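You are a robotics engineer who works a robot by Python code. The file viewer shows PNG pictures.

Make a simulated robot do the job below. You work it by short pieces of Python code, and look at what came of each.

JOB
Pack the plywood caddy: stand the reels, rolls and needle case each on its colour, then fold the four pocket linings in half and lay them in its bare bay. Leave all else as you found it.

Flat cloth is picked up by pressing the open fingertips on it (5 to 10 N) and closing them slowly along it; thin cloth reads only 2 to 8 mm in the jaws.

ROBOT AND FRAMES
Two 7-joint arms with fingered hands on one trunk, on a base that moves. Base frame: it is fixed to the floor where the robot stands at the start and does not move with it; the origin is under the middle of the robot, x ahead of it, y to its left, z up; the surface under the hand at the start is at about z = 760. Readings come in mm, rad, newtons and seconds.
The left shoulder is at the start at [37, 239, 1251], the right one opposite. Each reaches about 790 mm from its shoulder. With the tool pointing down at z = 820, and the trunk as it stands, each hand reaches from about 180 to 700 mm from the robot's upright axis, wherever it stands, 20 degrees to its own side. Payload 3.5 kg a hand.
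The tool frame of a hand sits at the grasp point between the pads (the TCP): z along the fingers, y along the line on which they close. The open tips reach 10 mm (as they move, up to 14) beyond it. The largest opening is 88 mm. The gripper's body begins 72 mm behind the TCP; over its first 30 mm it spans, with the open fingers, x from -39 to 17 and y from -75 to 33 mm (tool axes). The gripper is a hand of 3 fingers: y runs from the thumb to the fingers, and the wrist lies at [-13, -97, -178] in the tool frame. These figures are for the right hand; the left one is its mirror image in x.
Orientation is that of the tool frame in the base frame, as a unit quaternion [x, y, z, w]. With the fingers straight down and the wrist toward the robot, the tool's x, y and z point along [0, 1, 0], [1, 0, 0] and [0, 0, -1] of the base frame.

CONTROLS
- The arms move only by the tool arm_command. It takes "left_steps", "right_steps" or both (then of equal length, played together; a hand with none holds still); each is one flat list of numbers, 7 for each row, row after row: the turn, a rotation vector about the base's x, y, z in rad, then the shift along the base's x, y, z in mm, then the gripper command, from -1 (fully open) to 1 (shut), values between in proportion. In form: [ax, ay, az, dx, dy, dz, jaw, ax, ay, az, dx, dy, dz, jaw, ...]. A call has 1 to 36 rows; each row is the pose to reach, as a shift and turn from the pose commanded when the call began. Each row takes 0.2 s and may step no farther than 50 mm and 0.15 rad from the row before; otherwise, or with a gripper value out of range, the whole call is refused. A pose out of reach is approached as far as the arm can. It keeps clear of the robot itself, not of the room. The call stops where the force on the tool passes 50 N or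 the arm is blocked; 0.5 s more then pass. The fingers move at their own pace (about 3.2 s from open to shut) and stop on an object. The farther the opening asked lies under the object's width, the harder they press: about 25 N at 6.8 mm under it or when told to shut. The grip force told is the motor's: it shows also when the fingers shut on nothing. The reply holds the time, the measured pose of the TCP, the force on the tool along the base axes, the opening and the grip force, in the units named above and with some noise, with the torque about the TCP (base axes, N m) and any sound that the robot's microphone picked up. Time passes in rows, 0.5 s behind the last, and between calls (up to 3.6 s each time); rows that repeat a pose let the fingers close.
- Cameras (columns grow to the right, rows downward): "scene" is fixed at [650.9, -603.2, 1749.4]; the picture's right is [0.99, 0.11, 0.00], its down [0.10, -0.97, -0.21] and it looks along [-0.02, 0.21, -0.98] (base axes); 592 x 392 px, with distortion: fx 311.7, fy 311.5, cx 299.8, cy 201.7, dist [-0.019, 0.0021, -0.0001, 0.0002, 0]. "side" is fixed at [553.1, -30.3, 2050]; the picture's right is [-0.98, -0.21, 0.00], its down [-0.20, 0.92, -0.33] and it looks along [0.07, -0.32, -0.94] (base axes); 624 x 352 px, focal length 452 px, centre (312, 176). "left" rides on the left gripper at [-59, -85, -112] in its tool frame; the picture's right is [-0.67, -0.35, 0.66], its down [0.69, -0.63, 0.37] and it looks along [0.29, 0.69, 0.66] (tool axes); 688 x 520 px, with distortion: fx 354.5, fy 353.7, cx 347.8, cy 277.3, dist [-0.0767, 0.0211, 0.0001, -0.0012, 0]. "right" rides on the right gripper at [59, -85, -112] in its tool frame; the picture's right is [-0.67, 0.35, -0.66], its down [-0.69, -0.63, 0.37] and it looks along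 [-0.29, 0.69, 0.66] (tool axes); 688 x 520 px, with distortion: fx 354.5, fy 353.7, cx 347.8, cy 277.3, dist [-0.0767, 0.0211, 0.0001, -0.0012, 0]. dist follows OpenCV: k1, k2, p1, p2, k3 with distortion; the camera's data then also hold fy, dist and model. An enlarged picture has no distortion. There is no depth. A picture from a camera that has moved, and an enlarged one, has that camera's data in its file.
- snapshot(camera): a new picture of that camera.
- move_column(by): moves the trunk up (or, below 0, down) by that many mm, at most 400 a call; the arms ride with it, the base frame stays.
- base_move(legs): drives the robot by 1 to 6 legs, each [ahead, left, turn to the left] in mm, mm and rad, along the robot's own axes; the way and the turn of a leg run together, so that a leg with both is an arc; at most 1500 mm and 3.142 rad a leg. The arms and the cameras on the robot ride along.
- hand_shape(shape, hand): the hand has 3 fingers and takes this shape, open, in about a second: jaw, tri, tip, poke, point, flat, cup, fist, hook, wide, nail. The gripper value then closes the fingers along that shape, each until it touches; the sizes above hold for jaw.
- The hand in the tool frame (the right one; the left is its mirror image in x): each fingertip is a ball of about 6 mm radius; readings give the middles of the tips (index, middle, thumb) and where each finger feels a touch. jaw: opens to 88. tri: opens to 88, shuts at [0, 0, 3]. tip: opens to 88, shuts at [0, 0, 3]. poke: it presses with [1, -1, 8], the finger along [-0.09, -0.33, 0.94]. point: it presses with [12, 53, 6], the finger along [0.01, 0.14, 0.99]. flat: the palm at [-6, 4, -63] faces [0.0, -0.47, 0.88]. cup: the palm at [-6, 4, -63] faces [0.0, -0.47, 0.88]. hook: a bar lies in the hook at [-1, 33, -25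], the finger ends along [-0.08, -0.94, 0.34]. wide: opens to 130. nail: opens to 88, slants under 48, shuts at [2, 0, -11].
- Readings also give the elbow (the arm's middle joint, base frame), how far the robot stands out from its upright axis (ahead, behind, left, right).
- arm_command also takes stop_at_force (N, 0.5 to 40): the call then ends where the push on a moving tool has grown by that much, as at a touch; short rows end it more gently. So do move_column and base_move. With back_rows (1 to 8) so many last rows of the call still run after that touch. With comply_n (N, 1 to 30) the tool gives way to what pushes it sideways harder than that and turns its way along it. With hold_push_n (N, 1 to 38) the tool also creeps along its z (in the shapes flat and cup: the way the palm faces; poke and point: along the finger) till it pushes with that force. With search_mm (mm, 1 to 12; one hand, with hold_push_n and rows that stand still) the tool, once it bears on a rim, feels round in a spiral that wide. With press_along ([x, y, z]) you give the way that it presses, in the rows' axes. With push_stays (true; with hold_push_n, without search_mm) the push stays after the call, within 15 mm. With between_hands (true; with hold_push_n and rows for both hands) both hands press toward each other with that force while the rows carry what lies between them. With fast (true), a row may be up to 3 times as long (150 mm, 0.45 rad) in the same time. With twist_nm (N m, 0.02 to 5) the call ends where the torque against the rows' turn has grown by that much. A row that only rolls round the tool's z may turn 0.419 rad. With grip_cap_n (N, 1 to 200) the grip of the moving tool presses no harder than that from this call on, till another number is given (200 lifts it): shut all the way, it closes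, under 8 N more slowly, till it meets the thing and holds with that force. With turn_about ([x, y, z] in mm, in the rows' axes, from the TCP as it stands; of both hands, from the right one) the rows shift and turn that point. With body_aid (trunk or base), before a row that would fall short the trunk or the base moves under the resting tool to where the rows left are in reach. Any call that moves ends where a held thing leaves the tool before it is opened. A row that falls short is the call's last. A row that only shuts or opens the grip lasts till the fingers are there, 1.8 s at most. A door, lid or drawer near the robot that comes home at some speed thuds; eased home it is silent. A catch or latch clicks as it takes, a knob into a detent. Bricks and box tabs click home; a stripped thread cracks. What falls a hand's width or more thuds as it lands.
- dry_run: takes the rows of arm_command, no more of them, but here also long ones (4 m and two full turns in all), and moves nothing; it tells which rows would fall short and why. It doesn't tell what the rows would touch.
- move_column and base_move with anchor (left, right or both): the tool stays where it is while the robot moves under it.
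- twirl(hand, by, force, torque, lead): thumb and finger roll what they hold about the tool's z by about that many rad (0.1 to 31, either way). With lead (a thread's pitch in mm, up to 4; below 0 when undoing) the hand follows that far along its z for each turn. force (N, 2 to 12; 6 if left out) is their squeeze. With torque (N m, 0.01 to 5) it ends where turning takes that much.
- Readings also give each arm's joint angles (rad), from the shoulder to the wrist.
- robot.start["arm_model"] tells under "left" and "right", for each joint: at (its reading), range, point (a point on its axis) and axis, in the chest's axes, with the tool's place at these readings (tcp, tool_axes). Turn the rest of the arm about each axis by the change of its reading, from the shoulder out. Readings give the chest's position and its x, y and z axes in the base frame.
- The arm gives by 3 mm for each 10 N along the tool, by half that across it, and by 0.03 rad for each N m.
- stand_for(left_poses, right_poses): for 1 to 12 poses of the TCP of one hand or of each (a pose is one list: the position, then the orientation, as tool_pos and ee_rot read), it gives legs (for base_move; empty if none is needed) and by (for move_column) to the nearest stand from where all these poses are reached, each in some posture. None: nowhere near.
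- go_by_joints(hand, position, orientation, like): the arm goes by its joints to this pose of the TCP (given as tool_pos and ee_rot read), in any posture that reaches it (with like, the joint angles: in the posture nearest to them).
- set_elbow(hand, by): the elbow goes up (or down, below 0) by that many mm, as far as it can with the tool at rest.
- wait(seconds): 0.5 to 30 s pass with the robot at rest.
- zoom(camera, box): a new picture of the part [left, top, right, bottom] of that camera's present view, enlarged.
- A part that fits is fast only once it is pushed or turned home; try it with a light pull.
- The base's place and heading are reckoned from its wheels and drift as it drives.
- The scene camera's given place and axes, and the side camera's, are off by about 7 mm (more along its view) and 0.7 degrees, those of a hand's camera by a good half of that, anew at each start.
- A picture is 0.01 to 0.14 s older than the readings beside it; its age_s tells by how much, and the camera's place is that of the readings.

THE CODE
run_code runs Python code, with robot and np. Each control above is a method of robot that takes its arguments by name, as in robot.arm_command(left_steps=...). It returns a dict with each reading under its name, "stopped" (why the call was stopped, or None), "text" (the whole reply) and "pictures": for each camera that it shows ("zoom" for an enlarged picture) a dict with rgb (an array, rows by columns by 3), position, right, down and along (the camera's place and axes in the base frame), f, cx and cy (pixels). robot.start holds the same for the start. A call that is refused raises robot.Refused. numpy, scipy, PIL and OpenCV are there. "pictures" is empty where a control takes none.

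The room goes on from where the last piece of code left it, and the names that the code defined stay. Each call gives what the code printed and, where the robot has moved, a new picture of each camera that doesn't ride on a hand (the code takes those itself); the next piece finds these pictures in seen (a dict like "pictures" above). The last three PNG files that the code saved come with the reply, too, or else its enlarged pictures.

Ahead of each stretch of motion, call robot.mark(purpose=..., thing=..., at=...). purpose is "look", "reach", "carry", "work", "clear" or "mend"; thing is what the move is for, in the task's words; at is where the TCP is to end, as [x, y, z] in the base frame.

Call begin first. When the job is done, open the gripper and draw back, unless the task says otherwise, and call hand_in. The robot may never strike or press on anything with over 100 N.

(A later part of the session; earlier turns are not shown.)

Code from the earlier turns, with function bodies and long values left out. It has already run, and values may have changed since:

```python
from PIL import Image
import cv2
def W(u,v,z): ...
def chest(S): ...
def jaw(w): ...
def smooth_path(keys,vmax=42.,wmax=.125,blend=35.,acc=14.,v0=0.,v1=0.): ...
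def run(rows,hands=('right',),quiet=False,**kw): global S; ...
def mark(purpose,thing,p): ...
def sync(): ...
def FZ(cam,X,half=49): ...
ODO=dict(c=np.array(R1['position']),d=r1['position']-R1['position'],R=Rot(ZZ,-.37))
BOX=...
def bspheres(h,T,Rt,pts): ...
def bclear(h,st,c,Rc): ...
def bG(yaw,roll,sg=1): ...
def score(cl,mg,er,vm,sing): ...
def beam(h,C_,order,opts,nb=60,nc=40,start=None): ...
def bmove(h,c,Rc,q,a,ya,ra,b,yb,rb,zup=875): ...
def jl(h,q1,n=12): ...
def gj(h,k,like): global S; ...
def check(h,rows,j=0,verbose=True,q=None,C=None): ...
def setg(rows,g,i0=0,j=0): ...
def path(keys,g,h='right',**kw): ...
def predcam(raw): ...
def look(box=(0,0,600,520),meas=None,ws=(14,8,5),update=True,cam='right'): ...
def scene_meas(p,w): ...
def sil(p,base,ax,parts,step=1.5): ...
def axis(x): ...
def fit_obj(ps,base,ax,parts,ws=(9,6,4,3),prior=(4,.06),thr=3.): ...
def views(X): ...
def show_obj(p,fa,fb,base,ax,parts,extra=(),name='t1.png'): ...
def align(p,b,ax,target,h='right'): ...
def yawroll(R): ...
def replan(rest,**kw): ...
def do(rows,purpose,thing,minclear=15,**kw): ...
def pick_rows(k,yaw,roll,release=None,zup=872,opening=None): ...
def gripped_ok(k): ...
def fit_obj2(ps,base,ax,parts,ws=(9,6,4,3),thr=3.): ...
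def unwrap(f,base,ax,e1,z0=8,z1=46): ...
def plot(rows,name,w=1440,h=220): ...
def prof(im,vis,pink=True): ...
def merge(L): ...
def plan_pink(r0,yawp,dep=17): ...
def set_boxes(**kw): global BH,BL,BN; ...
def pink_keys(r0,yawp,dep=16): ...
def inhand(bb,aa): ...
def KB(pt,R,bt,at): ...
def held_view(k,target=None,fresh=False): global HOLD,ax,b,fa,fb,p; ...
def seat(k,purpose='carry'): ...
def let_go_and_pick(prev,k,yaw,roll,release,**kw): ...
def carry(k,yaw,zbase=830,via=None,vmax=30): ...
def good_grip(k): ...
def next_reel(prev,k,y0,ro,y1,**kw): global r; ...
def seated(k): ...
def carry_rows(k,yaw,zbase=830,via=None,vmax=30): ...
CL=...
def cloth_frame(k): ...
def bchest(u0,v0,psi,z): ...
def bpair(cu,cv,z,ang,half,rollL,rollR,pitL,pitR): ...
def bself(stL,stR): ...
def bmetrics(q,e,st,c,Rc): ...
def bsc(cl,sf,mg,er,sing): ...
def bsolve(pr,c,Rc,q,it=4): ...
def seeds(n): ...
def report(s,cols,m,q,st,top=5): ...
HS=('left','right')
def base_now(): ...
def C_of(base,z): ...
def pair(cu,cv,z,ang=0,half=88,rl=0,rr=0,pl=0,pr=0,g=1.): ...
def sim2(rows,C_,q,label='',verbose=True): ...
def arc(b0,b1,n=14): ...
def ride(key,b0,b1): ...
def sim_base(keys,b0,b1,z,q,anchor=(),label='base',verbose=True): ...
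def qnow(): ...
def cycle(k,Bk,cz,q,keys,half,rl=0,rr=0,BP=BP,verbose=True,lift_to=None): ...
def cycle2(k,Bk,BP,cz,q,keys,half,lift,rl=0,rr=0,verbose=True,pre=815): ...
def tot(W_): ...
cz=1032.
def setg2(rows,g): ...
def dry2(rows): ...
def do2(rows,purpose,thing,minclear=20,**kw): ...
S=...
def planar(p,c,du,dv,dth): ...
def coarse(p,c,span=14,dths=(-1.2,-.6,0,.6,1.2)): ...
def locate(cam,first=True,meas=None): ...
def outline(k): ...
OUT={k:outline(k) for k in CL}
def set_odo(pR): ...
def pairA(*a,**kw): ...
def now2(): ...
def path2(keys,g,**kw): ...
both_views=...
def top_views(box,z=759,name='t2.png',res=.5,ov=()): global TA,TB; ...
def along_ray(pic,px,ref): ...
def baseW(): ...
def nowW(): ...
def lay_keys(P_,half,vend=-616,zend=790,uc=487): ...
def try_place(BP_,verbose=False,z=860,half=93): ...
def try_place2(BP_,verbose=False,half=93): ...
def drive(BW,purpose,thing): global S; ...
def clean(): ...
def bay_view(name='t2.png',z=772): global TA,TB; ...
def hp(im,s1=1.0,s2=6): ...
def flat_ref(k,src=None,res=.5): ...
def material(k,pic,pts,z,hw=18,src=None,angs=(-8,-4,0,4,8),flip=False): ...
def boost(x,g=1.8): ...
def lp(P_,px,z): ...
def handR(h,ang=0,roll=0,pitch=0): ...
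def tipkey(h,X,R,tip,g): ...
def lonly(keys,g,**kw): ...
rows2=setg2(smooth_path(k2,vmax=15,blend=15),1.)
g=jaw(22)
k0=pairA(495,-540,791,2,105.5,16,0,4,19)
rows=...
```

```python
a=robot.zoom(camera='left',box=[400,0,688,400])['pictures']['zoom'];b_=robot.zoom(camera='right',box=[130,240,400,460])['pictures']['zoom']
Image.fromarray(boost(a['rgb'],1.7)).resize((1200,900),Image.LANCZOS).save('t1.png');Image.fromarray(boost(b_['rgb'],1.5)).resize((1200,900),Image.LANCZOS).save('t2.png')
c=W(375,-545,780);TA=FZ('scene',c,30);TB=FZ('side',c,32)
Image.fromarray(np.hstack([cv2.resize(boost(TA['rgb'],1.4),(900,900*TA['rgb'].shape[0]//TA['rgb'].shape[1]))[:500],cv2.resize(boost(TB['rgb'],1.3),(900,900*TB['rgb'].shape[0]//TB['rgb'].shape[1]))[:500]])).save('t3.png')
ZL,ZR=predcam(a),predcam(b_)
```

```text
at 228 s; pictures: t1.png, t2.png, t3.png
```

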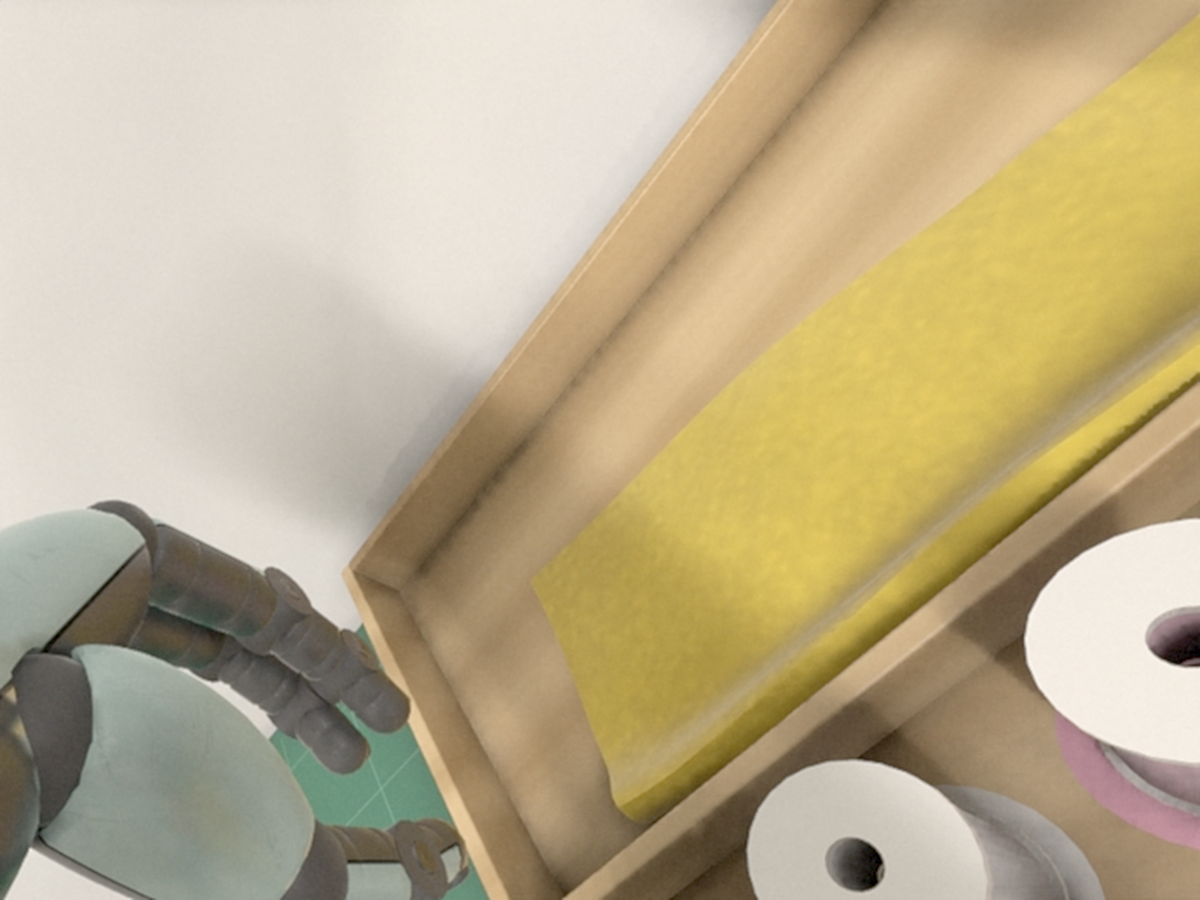

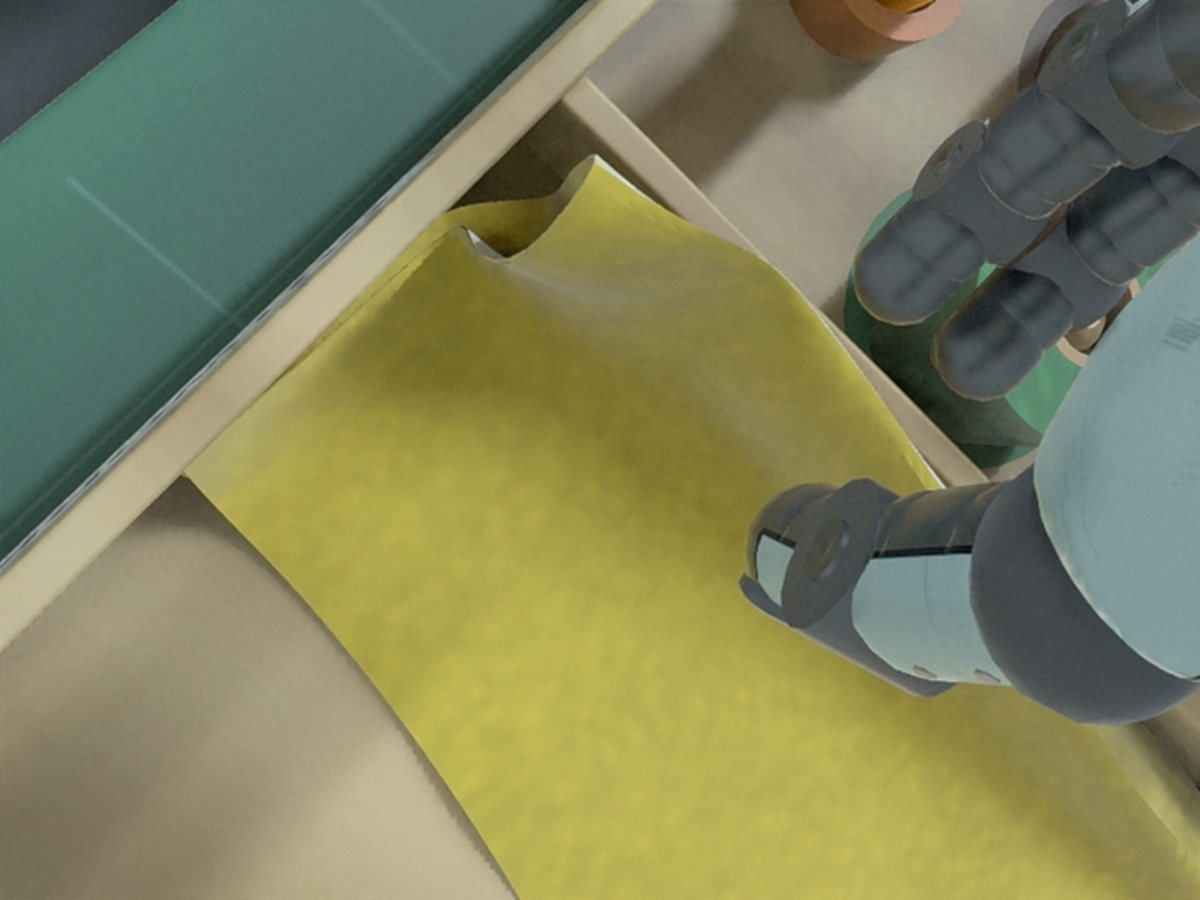

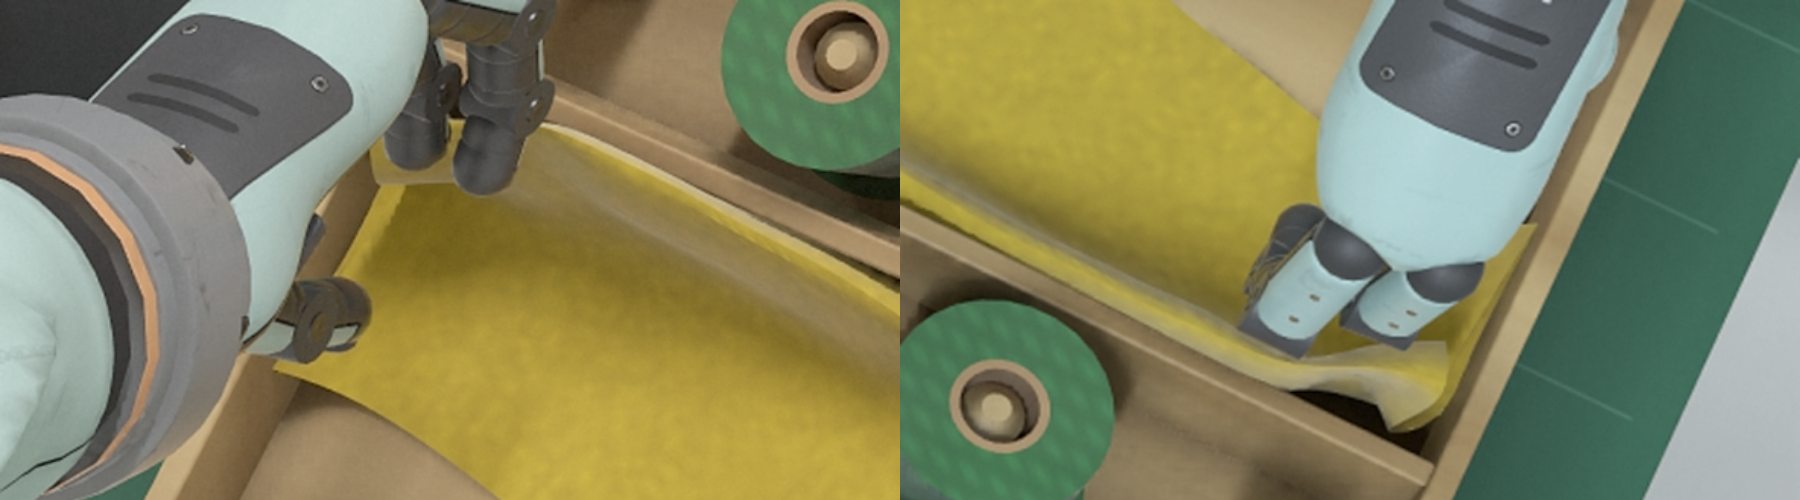

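```python
g=jaw(22)
RL=handR('left',0,8,0);RR=handR('right',0,0,25);tipR=(-2,16.7,3.5)
def kk2(dl,dr,zl,zr,yaw=0,pr=25):
    return [tipkey('left',(562+dl[0],-568+dl[1],zl),handR('left',yaw,8,0),(0,0,3),g),tipkey('right',(405+dr[0],-562+dr[1],zr),handR('right',yaw,0,pr),tipR,g)]
kA0=kk2((4,6),(-3,6),815,815,pr=23);kA=kk2((0,0),(0,0),778.5,778.5);kB=kk2((22,-3),(24,-24),778.5,778.5,5,29)
rows=path2([kA0,kA],g,vmax=24,blend=15)
q,w=sim2(rows,chest(S),qnow(),'reach')
rows2=setg2(smooth_path([kA,kB],vmax=8),g);q,w=sim2(rows2,chest(S),q,'slide');print(dry2(rows+rows2))
```

```text
reach    n 6 cl 40 self 50 mg 0.46 er 0.0 sg 1.25 v 0.07 L [1.45, 0.42, -0.74, 0.97, 1.31, -1.25, 0.16] [ 484. -199.  934.] R [1.54, 0.51, -0.92, 1.1, 2.12, -2.08, -0.77] [ 121. -581.  965.]
slide    n 5 cl 31 self 50 mg 0.57 er 0.0 sg 1.38 v 0.05 L [1.49, 0.41, -0.74, 0.87, 1.28, -1.21, 0.18] [ 481. -207.  942.] R [1.61, 0.41, -0.91, 0.88, 2.03, -2.08, -0.97] [ 148. -560.  975.]
True
at 228 s; pictures: scene, side
```

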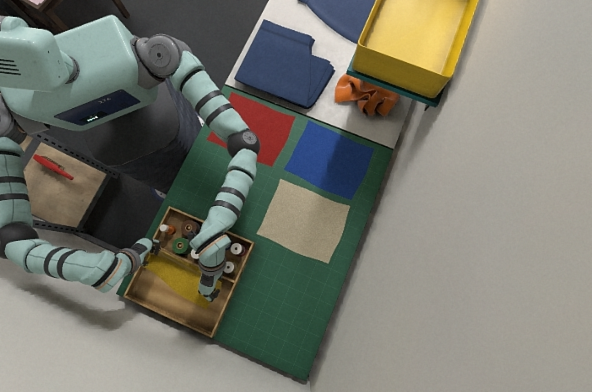

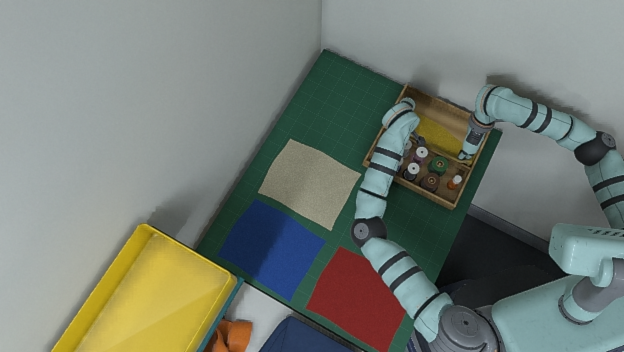

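```python
r=do2(rows,'mend','yellow pocket lining')
mark('work','yellow pocket lining',kB[1][0]);r=run(setg2([kA]*4,g)+rows2,HS,hold_push_n=5,press_along=[0,0,-1])
both_views('t1.png');bay_view('t2.png',z=772)
```

```text
mend     n 6 cl 40 self 50 mg 0.46 er 0.0 sg 1.25 v 0.07 L [1.45, 0.42, -0.74, 0.97, 1.31, -1.25, 0.16] [ 484. -199.  934.] R [1.54, 0.51, -0.92, 1.1, 2.12, -2.08, -0.77] [ 121. -581.  965.]
t=229.8 stopped=None
 left tcp(uvz) [ 552.5 -576.7  782.3] cmd [ 553.1 -576.5  782.5] F(uvz) [ 0.4 -0.5  0.5] gap 23.8 grip 0.1 elbow [ 481.  -195.7  935. ] q [1.449, 0.431, -0.73, 0.988, 1.318, -1.258, 0.169] tips [[-4.6, 16.7, 2.7], [9.2, 16.7, 3.2], [-1.2, -17.4, 2.6]]
 right tcp(uvz) [ 394.6 -580.8  789.9] cmd [ 394.3 -581.   789.8] F(uvz) [-0.5  0.   1. ] gap 22.4 grip 0.0 elbow [ 117.5 -579.6  968. ] q [1.553, 0.51, -0.93, 1.108, 2.129, -2.073, -0.759] tips [[5.0, 17.2, 2.6], [-9.3, 16.1, 4.3], [0.6, -18.1, 2.5]]
  >> left joints allow a turn about the tool's z of: [0.524, -1.047]
  >> right joints allow a turn about the tool's z of: [3.665, -0.873]
t=232.1 stopped=None
 left tcp(uvz) [ 574.2 -579.4  778.7] cmd [ 574.2 -579.4  778.7] F(uvz) [-3.   0.4  4.7] gap 23.8 grip 0.0 elbow [ 477.2 -204.2  941. ] q [1.475, 0.41, -0.73, 0.881, 1.274, -1.211, 0.178] tips [[-5.3, 16.3, 3.5], [9.2, 16.7, 3.2], [-1.2, -17.4, 2.6]]
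 right tcp(uvz) [ 418.9 -604.4  784.9] cmd [ 418.9 -604.4  784.9] F(uvz) [-1.1  1.5  4.4] gap 22.0 grip 0.0 elbow [ 145.1 -556.7  975. ] q [1.607, 0.405, -0.92, 0.867, 2.018, -2.068, -0.976] tips [[5.4, 16.0, 2.5], [-8.8, 16.3, 3.1], [0.6, -18.1, 2.5]]
  >> left joints allow a turn about the tool's z of: [0.349, -1.047]
  >> right joints allow a turn about the tool's z of: [3.665, -0.349]
at 232 s; pictures: scene, side, t1.png, t2.png
```

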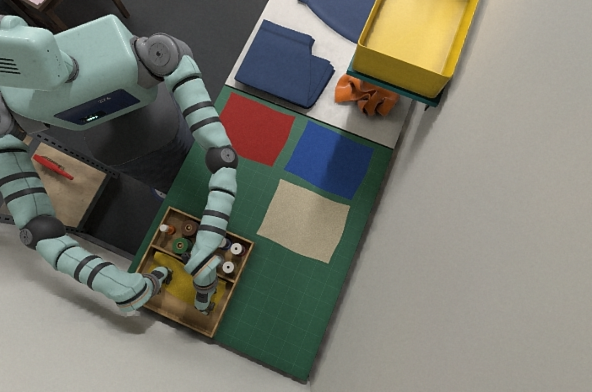

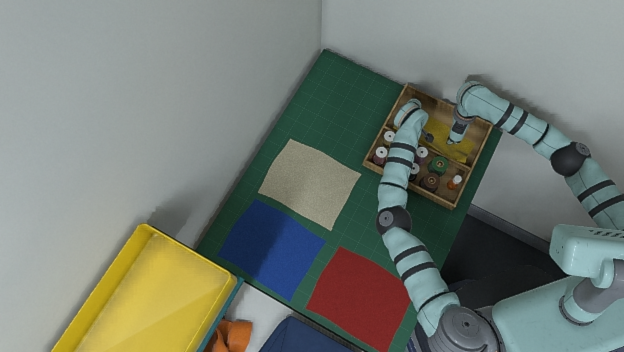

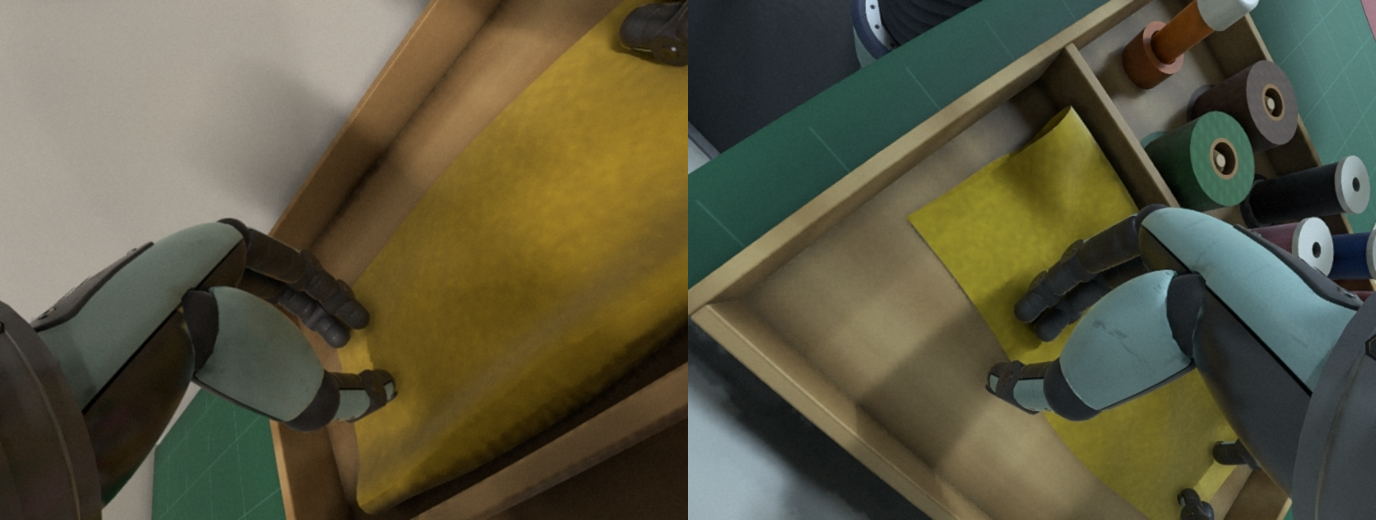

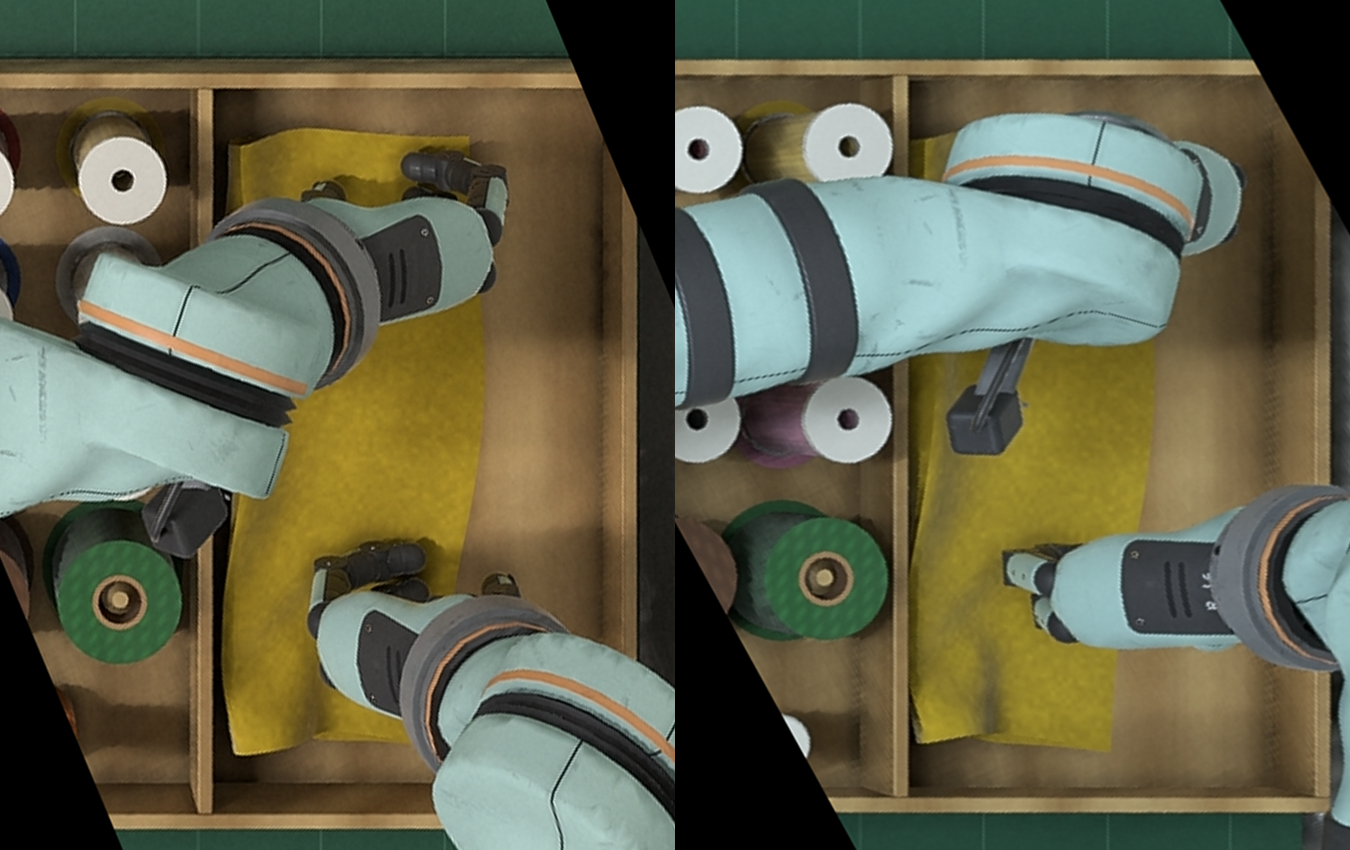

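```python
print({k:np.round(v,0).tolist() for k,v in BOX.items()} if isinstance(BOX,dict) else BOX)
print(baseW(),base_now(),cz,ODO)
```

```text
{'table': [[297, -679, 700], [934, 118, 759]], 'white': [[297, 118, 700], [934, 1200, 810]], 'caddy': [[340, -667, 757], [634, -367, 795]], 'wallR': [[-2000, -900, 0], [2000, -690, 3000]], 'wallF': [[950, -2000, 0], [1200, 2000, 3000]], 'shelf': [[714, 103, 1040], [950, 1200, 1300]], 'rack': [[-900, -690, 0], [-390, -300, 2000]], 'case': [[358, -448, 757], [383, -423, 831]], 'reels': [[476, -482, 757], [616, -388, 824]], 'rolls': [[405, -490, 757], [456, -380, 804]]}
[  8.2 -99.5 -43.2] [  9.1 -97.  -44.4] 1032.0 {'c': array([ 277.1, -424. ,  878.8]), 'd': array([ 4.9,  3.9, -1.1]), 'R': array([[ 1., -0.,  0.],
       [ 0.,  1.,  0.],
       [ 0.,  0.,  1.]])}
at 232 s; pictures: none, as the robot has not moved
```

```python
def laykeys(P_,half,uc=487,vend=-540,zend=796,rl=12,vt=-636,zt=860):
    return [P_(uc,vt,zt,1,half,rl,0,28,43),P_(uc,vt+14,zt-14,1,half,rl,0,25,40),P_(uc,(vt+vend)/2+6,zend+18,1,half,rl,0,14,30),P_(uc,vend,zend,1,half,rl,0,4,19)]
def cycle3(k,Bk,BP,z,q,keys,half=112,rl=4,rr=0,verbose=True,start=None,liftv=-100,cen=None):
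    (cu,cv),an=cloth_frame(k) if cen is None else cen;W_=[];B0=np.array(BP if start is None else start,float);Cp=C_of(BP,z);Ck=C_of(Bk,z)
    drv=np.abs(np.array(Bk)-B0).max()>3
    rows=smooth_path([keys,pair(490,-555,850,0,95,6,0,0,22),pair(480,-430,880,0,105,4,0,0,12)]);q,w=sim2(rows,C_of(B0,z),q,'retreat',verbose);W_.append(w);keys=rows[-1]
    if drv: keys,q,w=sim_base(keys,B0,Bk,z,q,verbose=verbose);W_.append(w)
    mid=[] if drv else [pair(cu,cv-170,880,an,half,rl,rr,0,0)]
    rows=smooth_path([keys]+mid+[pair(cu,cv,820,an,half,rl,rr),pair(cu,cv,768,an,half,rl,rr)]);q,w=sim2(rows,Ck,q,'to pick',verbose);W_.append(w)
    rows=smooth_path([rows[-1],pair(cu,cv-8,850,an,half,rl,rr,0,2),pair(cu+10,cv+liftv,935,an,half,rl,rr,2,8)]);q,w=sim2(rows,Ck,q,'lift',verbose);W_.append(w);keys=rows[-1]
    if np.abs(np.array(Bk)-BP).max()>3: keys,q,w=sim_base(keys,Bk,BP,z,q,verbose=verbose);W_.append(w)
    lk=laykeys(pair,half)
    rows=smooth_path([keys,pair(487,-480,935,0,half,8,0,8,22),pair(487,-610,925,1,half,12,0,22,40),lk[0]]);q,w=sim2(rows,Cp,q,'carry',verbose);W_.append(w)
    rows=smooth_path(lk);q,w=sim2(rows,Cp,q,'lay',verbose);W_.append(w)
    return rows[-1],q,np.array(W_)
B0=baseW();print(B0)
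for Bk in (B0,(-25,170,-37),(-10,60,-37),(0,20,-30)):
    print('---',Bk);_=cycle3('red',np.array(Bk,float),B0,1031,qnow(),nowW())
```

```text
[  8.2 -99.5 -43.2]
--- [  8.2 -99.5 -43.2]
retreat  n 8 cl 40 self 53 mg 0.41 er 0.0 sg 1.02 v 0.20 L [1.31, 0.85, -0.56, 1.55, 1.68, -1.59, 0.4] [546. -69. 952.] R [1.63, 0.55, -0.91, 1.5, 2.45, -2.03, -0.35] [ 129. -585.  995.]
to pick  n14 cl 24 self 55 mg 0.09 er 0.0 sg 0.38 v 0.30 L [-0.3, 0.96, 0.68, 2.09, 2.05, -1.56, -0.36] [354. 260. 889.] R [1.51, -0.32, -1.21, 1.37, 1.71, -1.39, -0.06] [ 213. -356.  906.]
lift     n 8 cl 29 self 44 mg 0.09 er 0.0 sg 0.36 v 0.11 L [-0.16, 1.51, 0.78, 2.07, 2.32, -1.46, 0.01] [ 455.  229. 1018.] R [1.9, -0.06, -0.92, 1.52, 2.2, -1.76, 0.18] [ 235. -420. 1026.]
carry    n17 cl 34 self 73 mg 0.02 er 523.7 sg 0.10 v 0.37 L [-1.02, 2.55, 0.9, 1.3, 2.58, 0.32, -0.62] [ 522.   -0. 1127.] R [1.57, 0.61, -0.83, 1.28, 2.05, -2.37, -0.59] [ 109. -599.  985.]
lay      n 7 cl 37 self 328 mg 0.02 er 504.1 sg 0.68 v 0.13 L [-0.88, 2.55, 0.6, 1.41, 2.84, 0.04, -0.63] [ 516.    5. 1145.] R [1.42, 0.52, -0.76, 1.29, 2.21, -2.24, -0.59] [ 108. -584.  935.]
--- (-25, 170, -37)
retreat  n 8 cl 40 self 53 mg 0.41 er 0.0 sg 1.02 v 0.20 L [1.31, 0.85, -0.56, 1.55, 1.68, -1.59, 0.4] [546. -69. 952.] R [1.63, 0.55, -0.91, 1.5, 2.45, -2.03, -0.35] [ 129. -585.  995.]
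base     n14 cl 70 self 102 mg 0.41 er 0.0 sg 1.02 v 0.00 L [1.31, 0.85, -0.56, 1.55, 1.68, -1.59, 0.4] [506. 259. 952.] R [1.63, 0.55, -0.91, 1.5, 2.45, -2.03, -0.35] [ 148. -300.  995.]
         max u of base centre 7 hands [584. -96. 880.] [ 375. -119.  880.]
to pick  n 7 cl 23 self 103 mg 0.43 er 0.0 sg 0.88 v 0.10 L [0.9, 0.95, -0.46, 1.74, 1.62, -1.4, 0.11] [477. 346. 888.] R [1.28, 0.39, -0.91, 1.68, 2.05, -1.7, -0.32] [ 125. -268.  881.]
lift     n 8 cl 27 self 117 mg 0.31 er 0.0 sg 0.87 v 0.12 L [1.44, 0.83, -0.55, 1.44, 1.82, -1.66, 0.3] [510. 235. 982.] R [1.68, 0.64, -0.85, 1.59, 2.55, -1.99, -0.19] [ 134. -317. 1021.]
base     n14 cl 35 self 117 mg 0.31 er 0.0 sg 1.04 v 0.00 L [1.44, 0.83, -0.55, 1.44, 1.82, -1.66, 0.3] [547. -93. 982.] R [1.68, 0.64, -0.85, 1.59, 2.55, -1.99, -0.19] [ 113. -600. 1021.]
         max u of base centre 8 hands [ 578. -449.  935.] [ 356. -422.  935.]
carry    n10 cl 32 self 95 mg 0.30 er 0.0 sg 1.05 v 0.16 L [1.44, 0.37, -0.56, 0.88, 1.12, -0.73, -0.13] [ 476. -198.  932.] R [1.6, 0.64, -0.91, 1.28, 2.06, -2.29, -0.63] [ 106. -603.  997.]
lay      n 7 cl 33 self 96 mg 0.58 er 0.0 sg 1.23 v 0.13 L [1.35, 0.52, -0.64, 1.12, 1.23, -1.24, 0.13] [ 500. -155.  918.] R [1.45, 0.56, -0.83, 1.29, 2.23, -2.15, -0.64] [ 106. -590.  947.]
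--- (-10, 60, -37)
retreat  n 8 cl 40 self 53 mg 0.41 er 0.0 sg 1.02 v 0.20 L [1.31, 0.85, -0.56, 1.55, 1.68, -1.59, 0.4] [546. -69. 952.] R [1.63, 0.55, -0.91, 1.5, 2.45, -2.03, -0.35] [ 129. -585.  995.]
base     n14 cl 62 self 102 mg 0.41 er 0.0 sg 1.02 v 0.00 L [1.31, 0.85, -0.56, 1.55, 1.68, -1.59, 0.4] [521. 149. 952.] R [1.63, 0.55, -0.91, 1.5, 2.45, -2.03, -0.35] [ 163. -410.  995.]
         max u of base centre 7 hands [ 599. -206.  880.] [ 390. -229.  880.]
to pick  n10 cl 42 self 102 mg 0.43 er 0.0 sg 0.61 v 0.15 L [0.53, 1.18, -0.2, 1.98, 1.75, -1.31, -0.01] [457. 342. 907.] R [1.33, 0.19, -1.04, 1.71, 1.86, -1.58, -0.12] [ 177. -323.  877.]
lift     n 8 cl 48 self 117 mg 0.47 er 0.0 sg 0.58 v 0.17 L [1.2, 1.16, -0.43, 1.81, 1.99, -1.61, 0.33] [523. 239. 985.] R [1.73, 0.45, -0.89, 1.72, 2.4, -1.85, 0.03] [ 189. -384. 1019.]
base     n14 cl 73 self 117 mg 0.47 er 0.0 sg 0.71 v 0.00 L [1.2, 1.16, -0.43, 1.81, 1.99, -1.61, 0.33] [557.  21. 985.] R [1.73, 0.45, -0.89, 1.72, 2.4, -1.85, 0.03] [ 158. -562. 1019.]
         max u of base centre 8 hands [ 575. -338.  935.] [ 353. -311.  935.]
carry    n12 cl 32 self 95 mg 0.31 er 0.0 sg 0.73 v 0.16 L [1.45, 0.38, -0.57, 0.88, 1.13, -0.72, -0.12] [ 477. -197.  933.] R [1.59, 0.64, -0.89, 1.28, 2.06, -2.31, -0.62] [ 107. -602.  994.]
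lay      n 7 cl 34 self 96 mg 0.57 er 0.0 sg 1.24 v 0.12 L [1.36, 0.53, -0.65, 1.12, 1.24, -1.23, 0.14] [ 502. -155.  920.] R [1.44, 0.55, -0.82, 1.29, 2.23, -2.17, -0.63] [ 106. -589.  944.]
--- (0, 20, -30)
retreat  n 8 cl 40 self 53 mg 0.41 er 0.0 sg 1.02 v 0.20 L [1.31, 0.85, -0.56, 1.55, 1.68, -1.59, 0.4] [546. -69. 952.] R [1.63, 0.55, -0.91, 1.5, 2.45, -2.03, -0.35] [ 129. -585.  995.]
base     n14 cl 60 self 102 mg 0.41 er 0.0 sg 1.02 v 0.00 L [1.31, 0.85, -0.56, 1.55, 1.68, -1.59, 0.4] [517. 173. 952.] R [1.63, 0.55, -0.91, 1.5, 2.45, -2.03, -0.35] [ 229. -425.  995.]
         max u of base centre 9 hands [ 637. -170.  880.] [ 433. -218.  880.]
to pick  n10 cl 31 self 102 mg 0.43 er 0.0 sg 0.68 v 0.12 L [0.63, 1.12, -0.28, 1.97, 1.77, -1.38, -0.04] [442. 333. 896.] R [1.31, 0.24, -1.07, 1.85, 1.75, -1.52, 0.05] [ 222. -353.  872.]
lift     n 8 cl 37 self 117 mg 0.51 er 0.0 sg 0.66 v 0.15 L [1.27, 1.07, -0.48, 1.81, 2.01, -1.64, 0.31] [515. 235. 980.] R [1.71, 0.54, -0.88, 1.89, 2.33, -1.78, 0.19] [ 237. -418. 1018.]
base     n14 cl 55 self 117 mg 0.53 er 0.0 sg 0.80 v 0.00 L [1.27, 1.07, -0.48, 1.81, 2.01, -1.64, 0.31] [558.  -8. 980.] R [1.71, 0.54, -0.88, 1.89, 2.33, -1.78, 0.19] [ 139. -580. 1018.]
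         max u of base centre 9 hands [ 541. -364.  935.] [ 324. -310.  935.]
carry    n12 cl 32 self 95 mg 0.32 er 0.0 sg 0.81 v 0.16 L [1.45, 0.38, -0.57, 0.88, 1.13, -0.72, -0.12] [ 477. -197.  933.] R [1.59, 0.63, -0.88, 1.28, 2.06, -2.31, -0.62] [ 107. -602.  993.]
lay      n 7 cl 34 self 96 mg 0.56 er 0.0 sg 1.24 v 0.12 L [1.36, 0.52, -0.65, 1.12, 1.24, -1.23, 0.14] [ 501. -155.  920.] R [1.44, 0.55, -0.81, 1.29, 2.22, -2.18, -0.62] [ 106. -588.  943.]
at 232 s; pictures: none, as the robot has not moved
```

```python
sync();OPEN=jaw(32)
up=[(k[0]+np.array([0,0,30.]),k[1],k[2]) for k in now2()]
rows=path2([up,pairA(495,-555,856,0,92,6,0,0,22),pairA(485,-440,880,0,108,4,0,0,10)],OPEN,vmax=40,blend=25)
for i in range(2): rows[i]=[(k[0],k[1],jaw(22)) for k in rows[i]]
r=do2(rows,'clear','yellow pocket lining')
bay_view('t2.png',z=772)
_=cycle3('red',np.array((-10,60,-37.)),B0,1031,qnow(),nowW())
```

```text
clear    n 8 cl 32 self 51 mg 0.39 er 0.0 sg 1.04 v 0.20 L [1.33, 0.83, -0.56, 1.48, 1.67, -1.59, 0.37] [546. -88. 954.] R [1.62, 0.56, -0.89, 1.47, 2.47, -2.05, -0.38] [ 118. -588.  993.]
t=234.8 stopped=None
 left tcp(uvz) [ 587.7 -449.4  879. ] cmd [ 587.  -449.2  881.1] F(uvz) [ 1.3 -0.  -0.4] gap 31.1 grip 0.0 elbow [543.3 -86.4 955. ] q [1.328, 0.833, -0.559, 1.496, 1.672, -1.599, 0.377] tips [[-5.1, 21.7, 3.0], [8.5, 21.4, 3.1], [0.4, -23.2, 2.4]]
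 right tcp(uvz) [ 370.9 -445.1  880.2] cmd [ 371.1 -444.9  881.1] F(uvz) [-0.5 -0.2 -0.3] gap 30.8 grip 0.1 elbow [ 114. -589.  997.] q [1.63, 0.565, -0.904, 1.473, 2.48, -2.03, -0.387] tips [[4.4, 22.2, 3.5], [-9.4, 22.8, 3.5], [-0.4, -22.4, 2.7]]
  >> left joints allow a turn about the tool's z of: [1.222, -1.92]
  >> right joints allow a turn about the tool's z of: [3.142, -0.524]
retreat  n 9 cl 44 self 80 mg 0.39 er 0.0 sg 1.03 v 0.20 L [1.3, 0.84, -0.55, 1.55, 1.67, -1.61, 0.4] [545. -70. 949.] R [1.63, 0.55, -0.92, 1.5, 2.45, -2.03, -0.36] [ 129. -586.  997.]
base     n14 cl 62 self 102 mg 0.41 er 0.0 sg 1.03 v 0.00 L [1.3, 0.84, -0.55, 1.55, 1.67, -1.61, 0.4] [520. 147. 949.] R [1.63, 0.55, -0.92, 1.5, 2.45, -2.03, -0.36] [ 163. -410.  997.]
         max u of base centre 7 hands [ 599. -206.  880.] [ 390. -229.  880.]
to pick  n10 cl 36 self 102 mg 0.43 er 0.0 sg 0.63 v 0.15 L [0.52, 1.16, -0.18, 1.98, 1.74, -1.34, -0.0] [455. 340. 901.] R [1.34, 0.19, -1.05, 1.71, 1.86, -1.57, -0.13] [ 177. -324.  879.]
lift     n 8 cl 41 self 117 mg 0.46 er 0.0 sg 0.59 v 0.17 L [1.2, 1.15, -0.41, 1.81, 1.99, -1.63, 0.34] [523. 238. 982.] R [1.74, 0.46, -0.89, 1.72, 2.4, -1.84, 0.02] [ 189. -384. 1020.]
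base     n14 cl 72 self 117 mg 0.46 er 0.0 sg 0.72 v 0.00 L [1.2, 1.15, -0.41, 1.81, 1.99, -1.63, 0.34] [557.  19. 982.] R [1.74, 0.46, -0.89, 1.72, 2.4, -1.84, 0.02] [ 158. -563. 1020.]
         max u of base centre 8 hands [ 575. -338.  935.] [ 353. -311.  935.]
carry    n12 cl 32 self 95 mg 0.31 er 0.0 sg 0.74 v 0.16 L [1.45, 0.38, -0.56, 0.88, 1.13, -0.73, -0.13] [ 476. -198.  932.] R [1.6, 0.64, -0.9, 1.28, 2.06, -2.3, -0.62] [ 106. -602.  996.]
lay      n 7 cl 33 self 96 mg 0.58 er 0.0 sg 1.24 v 0.13 L [1.35, 0.52, -0.64, 1.12, 1.23, -1.24, 0.13] [ 500. -155.  918.] R [1.45, 0.55, -0.83, 1.29, 2.23, -2.16, -0.63] [ 106. -590.  946.]
at 235 s; pictures: scene, side, t2.png
```

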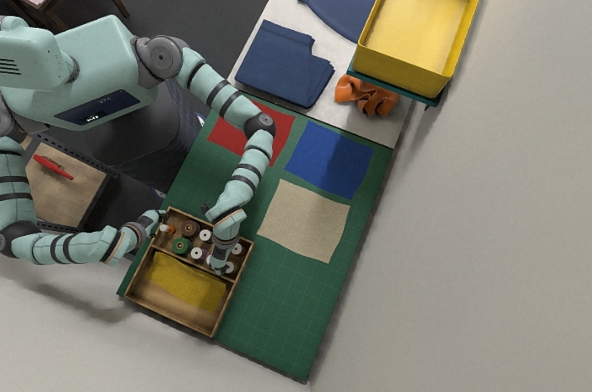

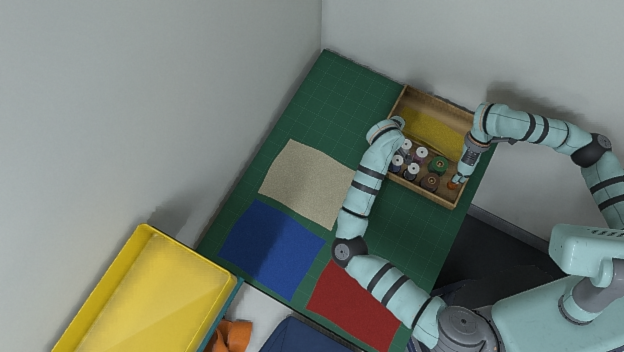

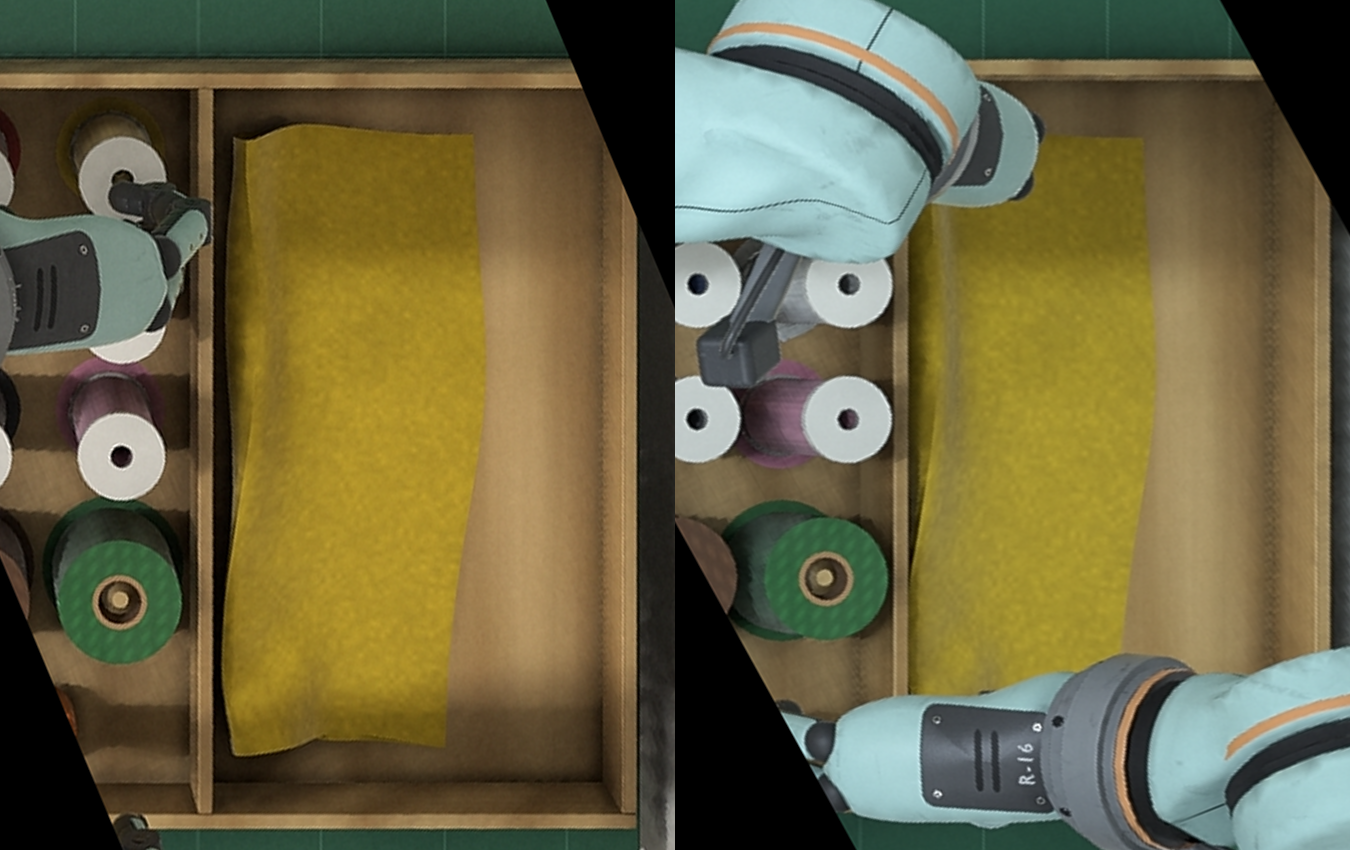

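```python
BP=np.array([7.,-100.,-43.2]);BK=np.array([-10.,60.,-37.])
drive(BK,'reach','red pocket lining')
pR=locate('right');pR=locate('right');pL=locate('left')
print(CL['red'],cloth_frame('red'))
```

```text
None [] [ -3.6  61.1 -38.3]
 n 440 med 0.09 sd [0.21, 0.18, 0.1]
  right offset [ 0.2  7.1 -1. ] rot [-0.17, -0.08, 1.1]
 n 435 med 0.09 sd [0.2, 0.18, 0.1]
  right offset [ 0.2  7.1 -1. ] rot [-0.17, -0.09, 1.1]
 n 654 med 0.11 sd [0.1, 0.11, 0.07]
  left offset [-3.  12.2  0.8] rot [-0.23, -0.63, 1.23]
[(334.6, 86.3), (333, -112.4), (580, -115.5), (581.6, 83.3)] (array([457.3, -14.6]), np.float64(-0.7074625360513662))
at 237 s; pictures: scene, side, 817_zoom.png, 818_zoom.png, 819_zoom.png
```

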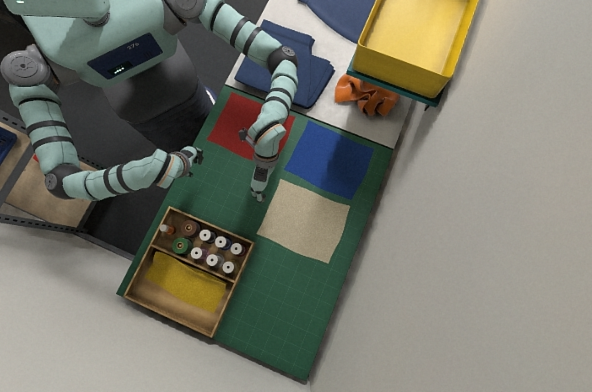

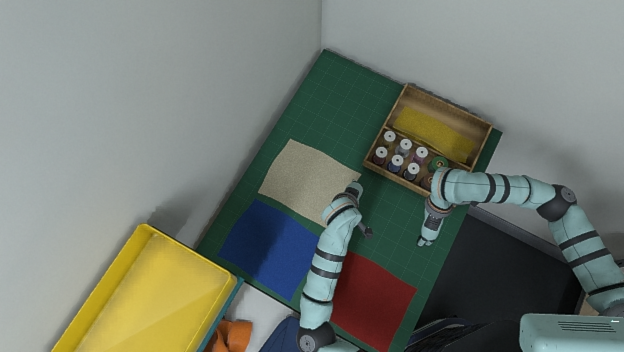

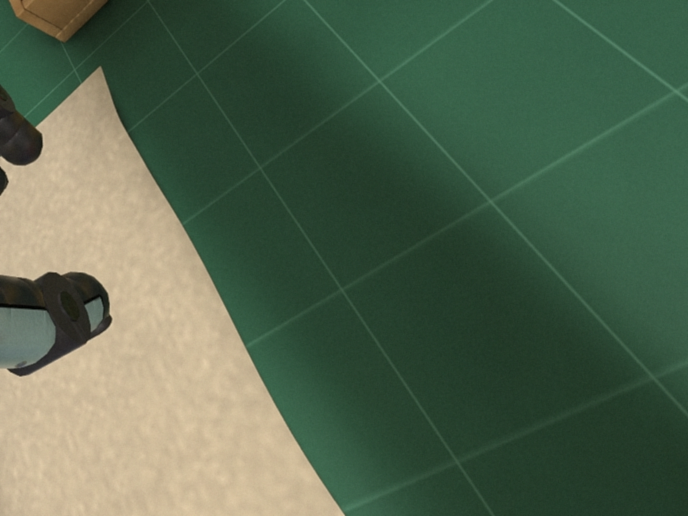

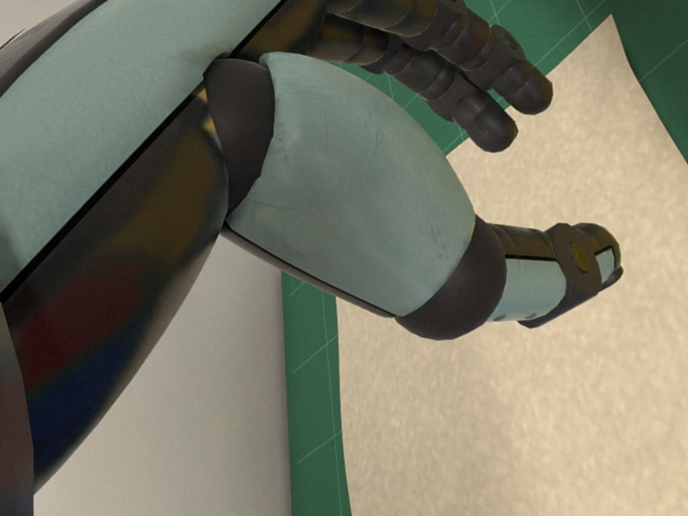

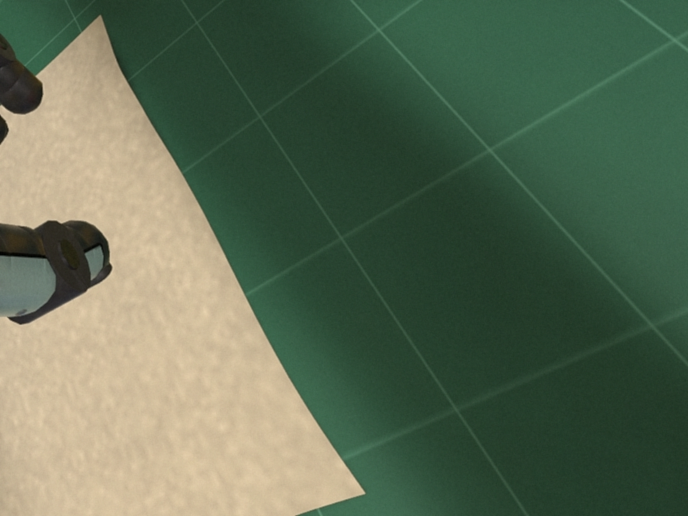

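```python
set_odo(pR);print(baseW())
print(type(OUT['red']), np.shape(OUT['red']))
def ends(k):
    O=np.array(OUT[k]);c=np.array(CL[k],float);(cu,cv),an=cloth_frame(k);a=np.radians(an);ex=np.array([np.cos(a),np.sin(a)]);ey=np.array([-ex[1],ex[0]])
    P=(O[:,:2]-[cu,cv])@np.c_[ex,ey];out=[]
    for sg in(1,-1):
        m=(np.abs(P[:,1])<22)&(P[:,0]*sg>90);xe=np.median(P[m,0]);xs=[np.median(P[(np.abs(P[:,1]-y)<4)&(P[:,0]*sg>90),0]) for y in(-22,0,22)]
        mm=(np.abs(P[:,0]-sg*110)<6);yt=np.median(P[mm&(P[:,1]>80),1]);yb=np.median(P[mm&(P[:,1]<-80),1])
        print(k,sg,'edge x',np.round(xs,1),'y edges',round(yt,1),round(yb,1));out.append((xe,(yt+yb)/2))
    prof=[(x,round(np.median(P[(np.abs(P[:,0]-x)<5)&(P[:,1]>70),1]),1),round(np.median(P[(np.abs(P[:,0]-x)<5)&(P[:,1]<-70),1]),1)) for x in(-110,-70,-35,0,35,70,110)];print(prof)
    return out
for k in('red','beige','blue'): ends(k)
top_views((300,620,-140,120),759,'t2.png',.4,ov=[OUT['red'][::8]])
```

```text
[ -9.8  59.8 -37.1]
<class 'numpy.ndarray'> (1784, 2)
red 1 edge x [129.  130.2 128.9] y edges 98.4 -99.6
red -1 edge x [-122.5 -122.8 -122.1] y edges 97.8 -99.8
[(-110, np.float64(97.8), np.float64(-99.8)), (-70, np.float64(97.7), np.float64(-99.8)), (-35, np.float64(98.2), np.float64(-102.8)), (0, np.float64(97.1), np.float64(-106.2)), (35, np.float64(94.5), np.float64(-106.0)), (70, np.float64(94.4), np.float64(-103.1)), (110, np.float64(98.4), np.float64(-99.6))]
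beige 1 edge x [130.2 131.4 130.5] y edges 98.6 -99.4
beige -1 edge x [-121.8 -122.1 -122. ] y edges 98.6 -99.4
[(-110, np.float64(98.6), np.float64(-99.4)), (-70, np.float64(97.8), np.float64(-99.2)), (-35, np.float64(98.6), np.float64(-102.2)), (0, np.float64(97.3), np.float64(-105.7)), (35, np.float64(95.1), np.float64(-105.9)), (70, np.float64(94.4), np.float64(-102.6)), (110, np.float64(98.6), np.float64(-99.4))]
blue 1 edge x [129.8 131.1 129.7] y edges 99.3 -98.8
blue -1 edge x [-121.7 -122.6 -122.2] y edges 99.3 -99.0
[(-110, np.float64(99.3), np.float64(-99.1)), (-70, np.float64(98.9), np.float64(-98.7)), (-35, np.float64(99.5), np.float64(-101.6)), (0, np.float64(98.3), np.float64(-105.0)), (35, np.float64(95.5), np.float64(-104.9)), (70, np.float64(95.4), np.float64(-101.8)), (110, np.float64(99.3), np.float64(-98.8))]
at 237 s; pictures: t2.png
```

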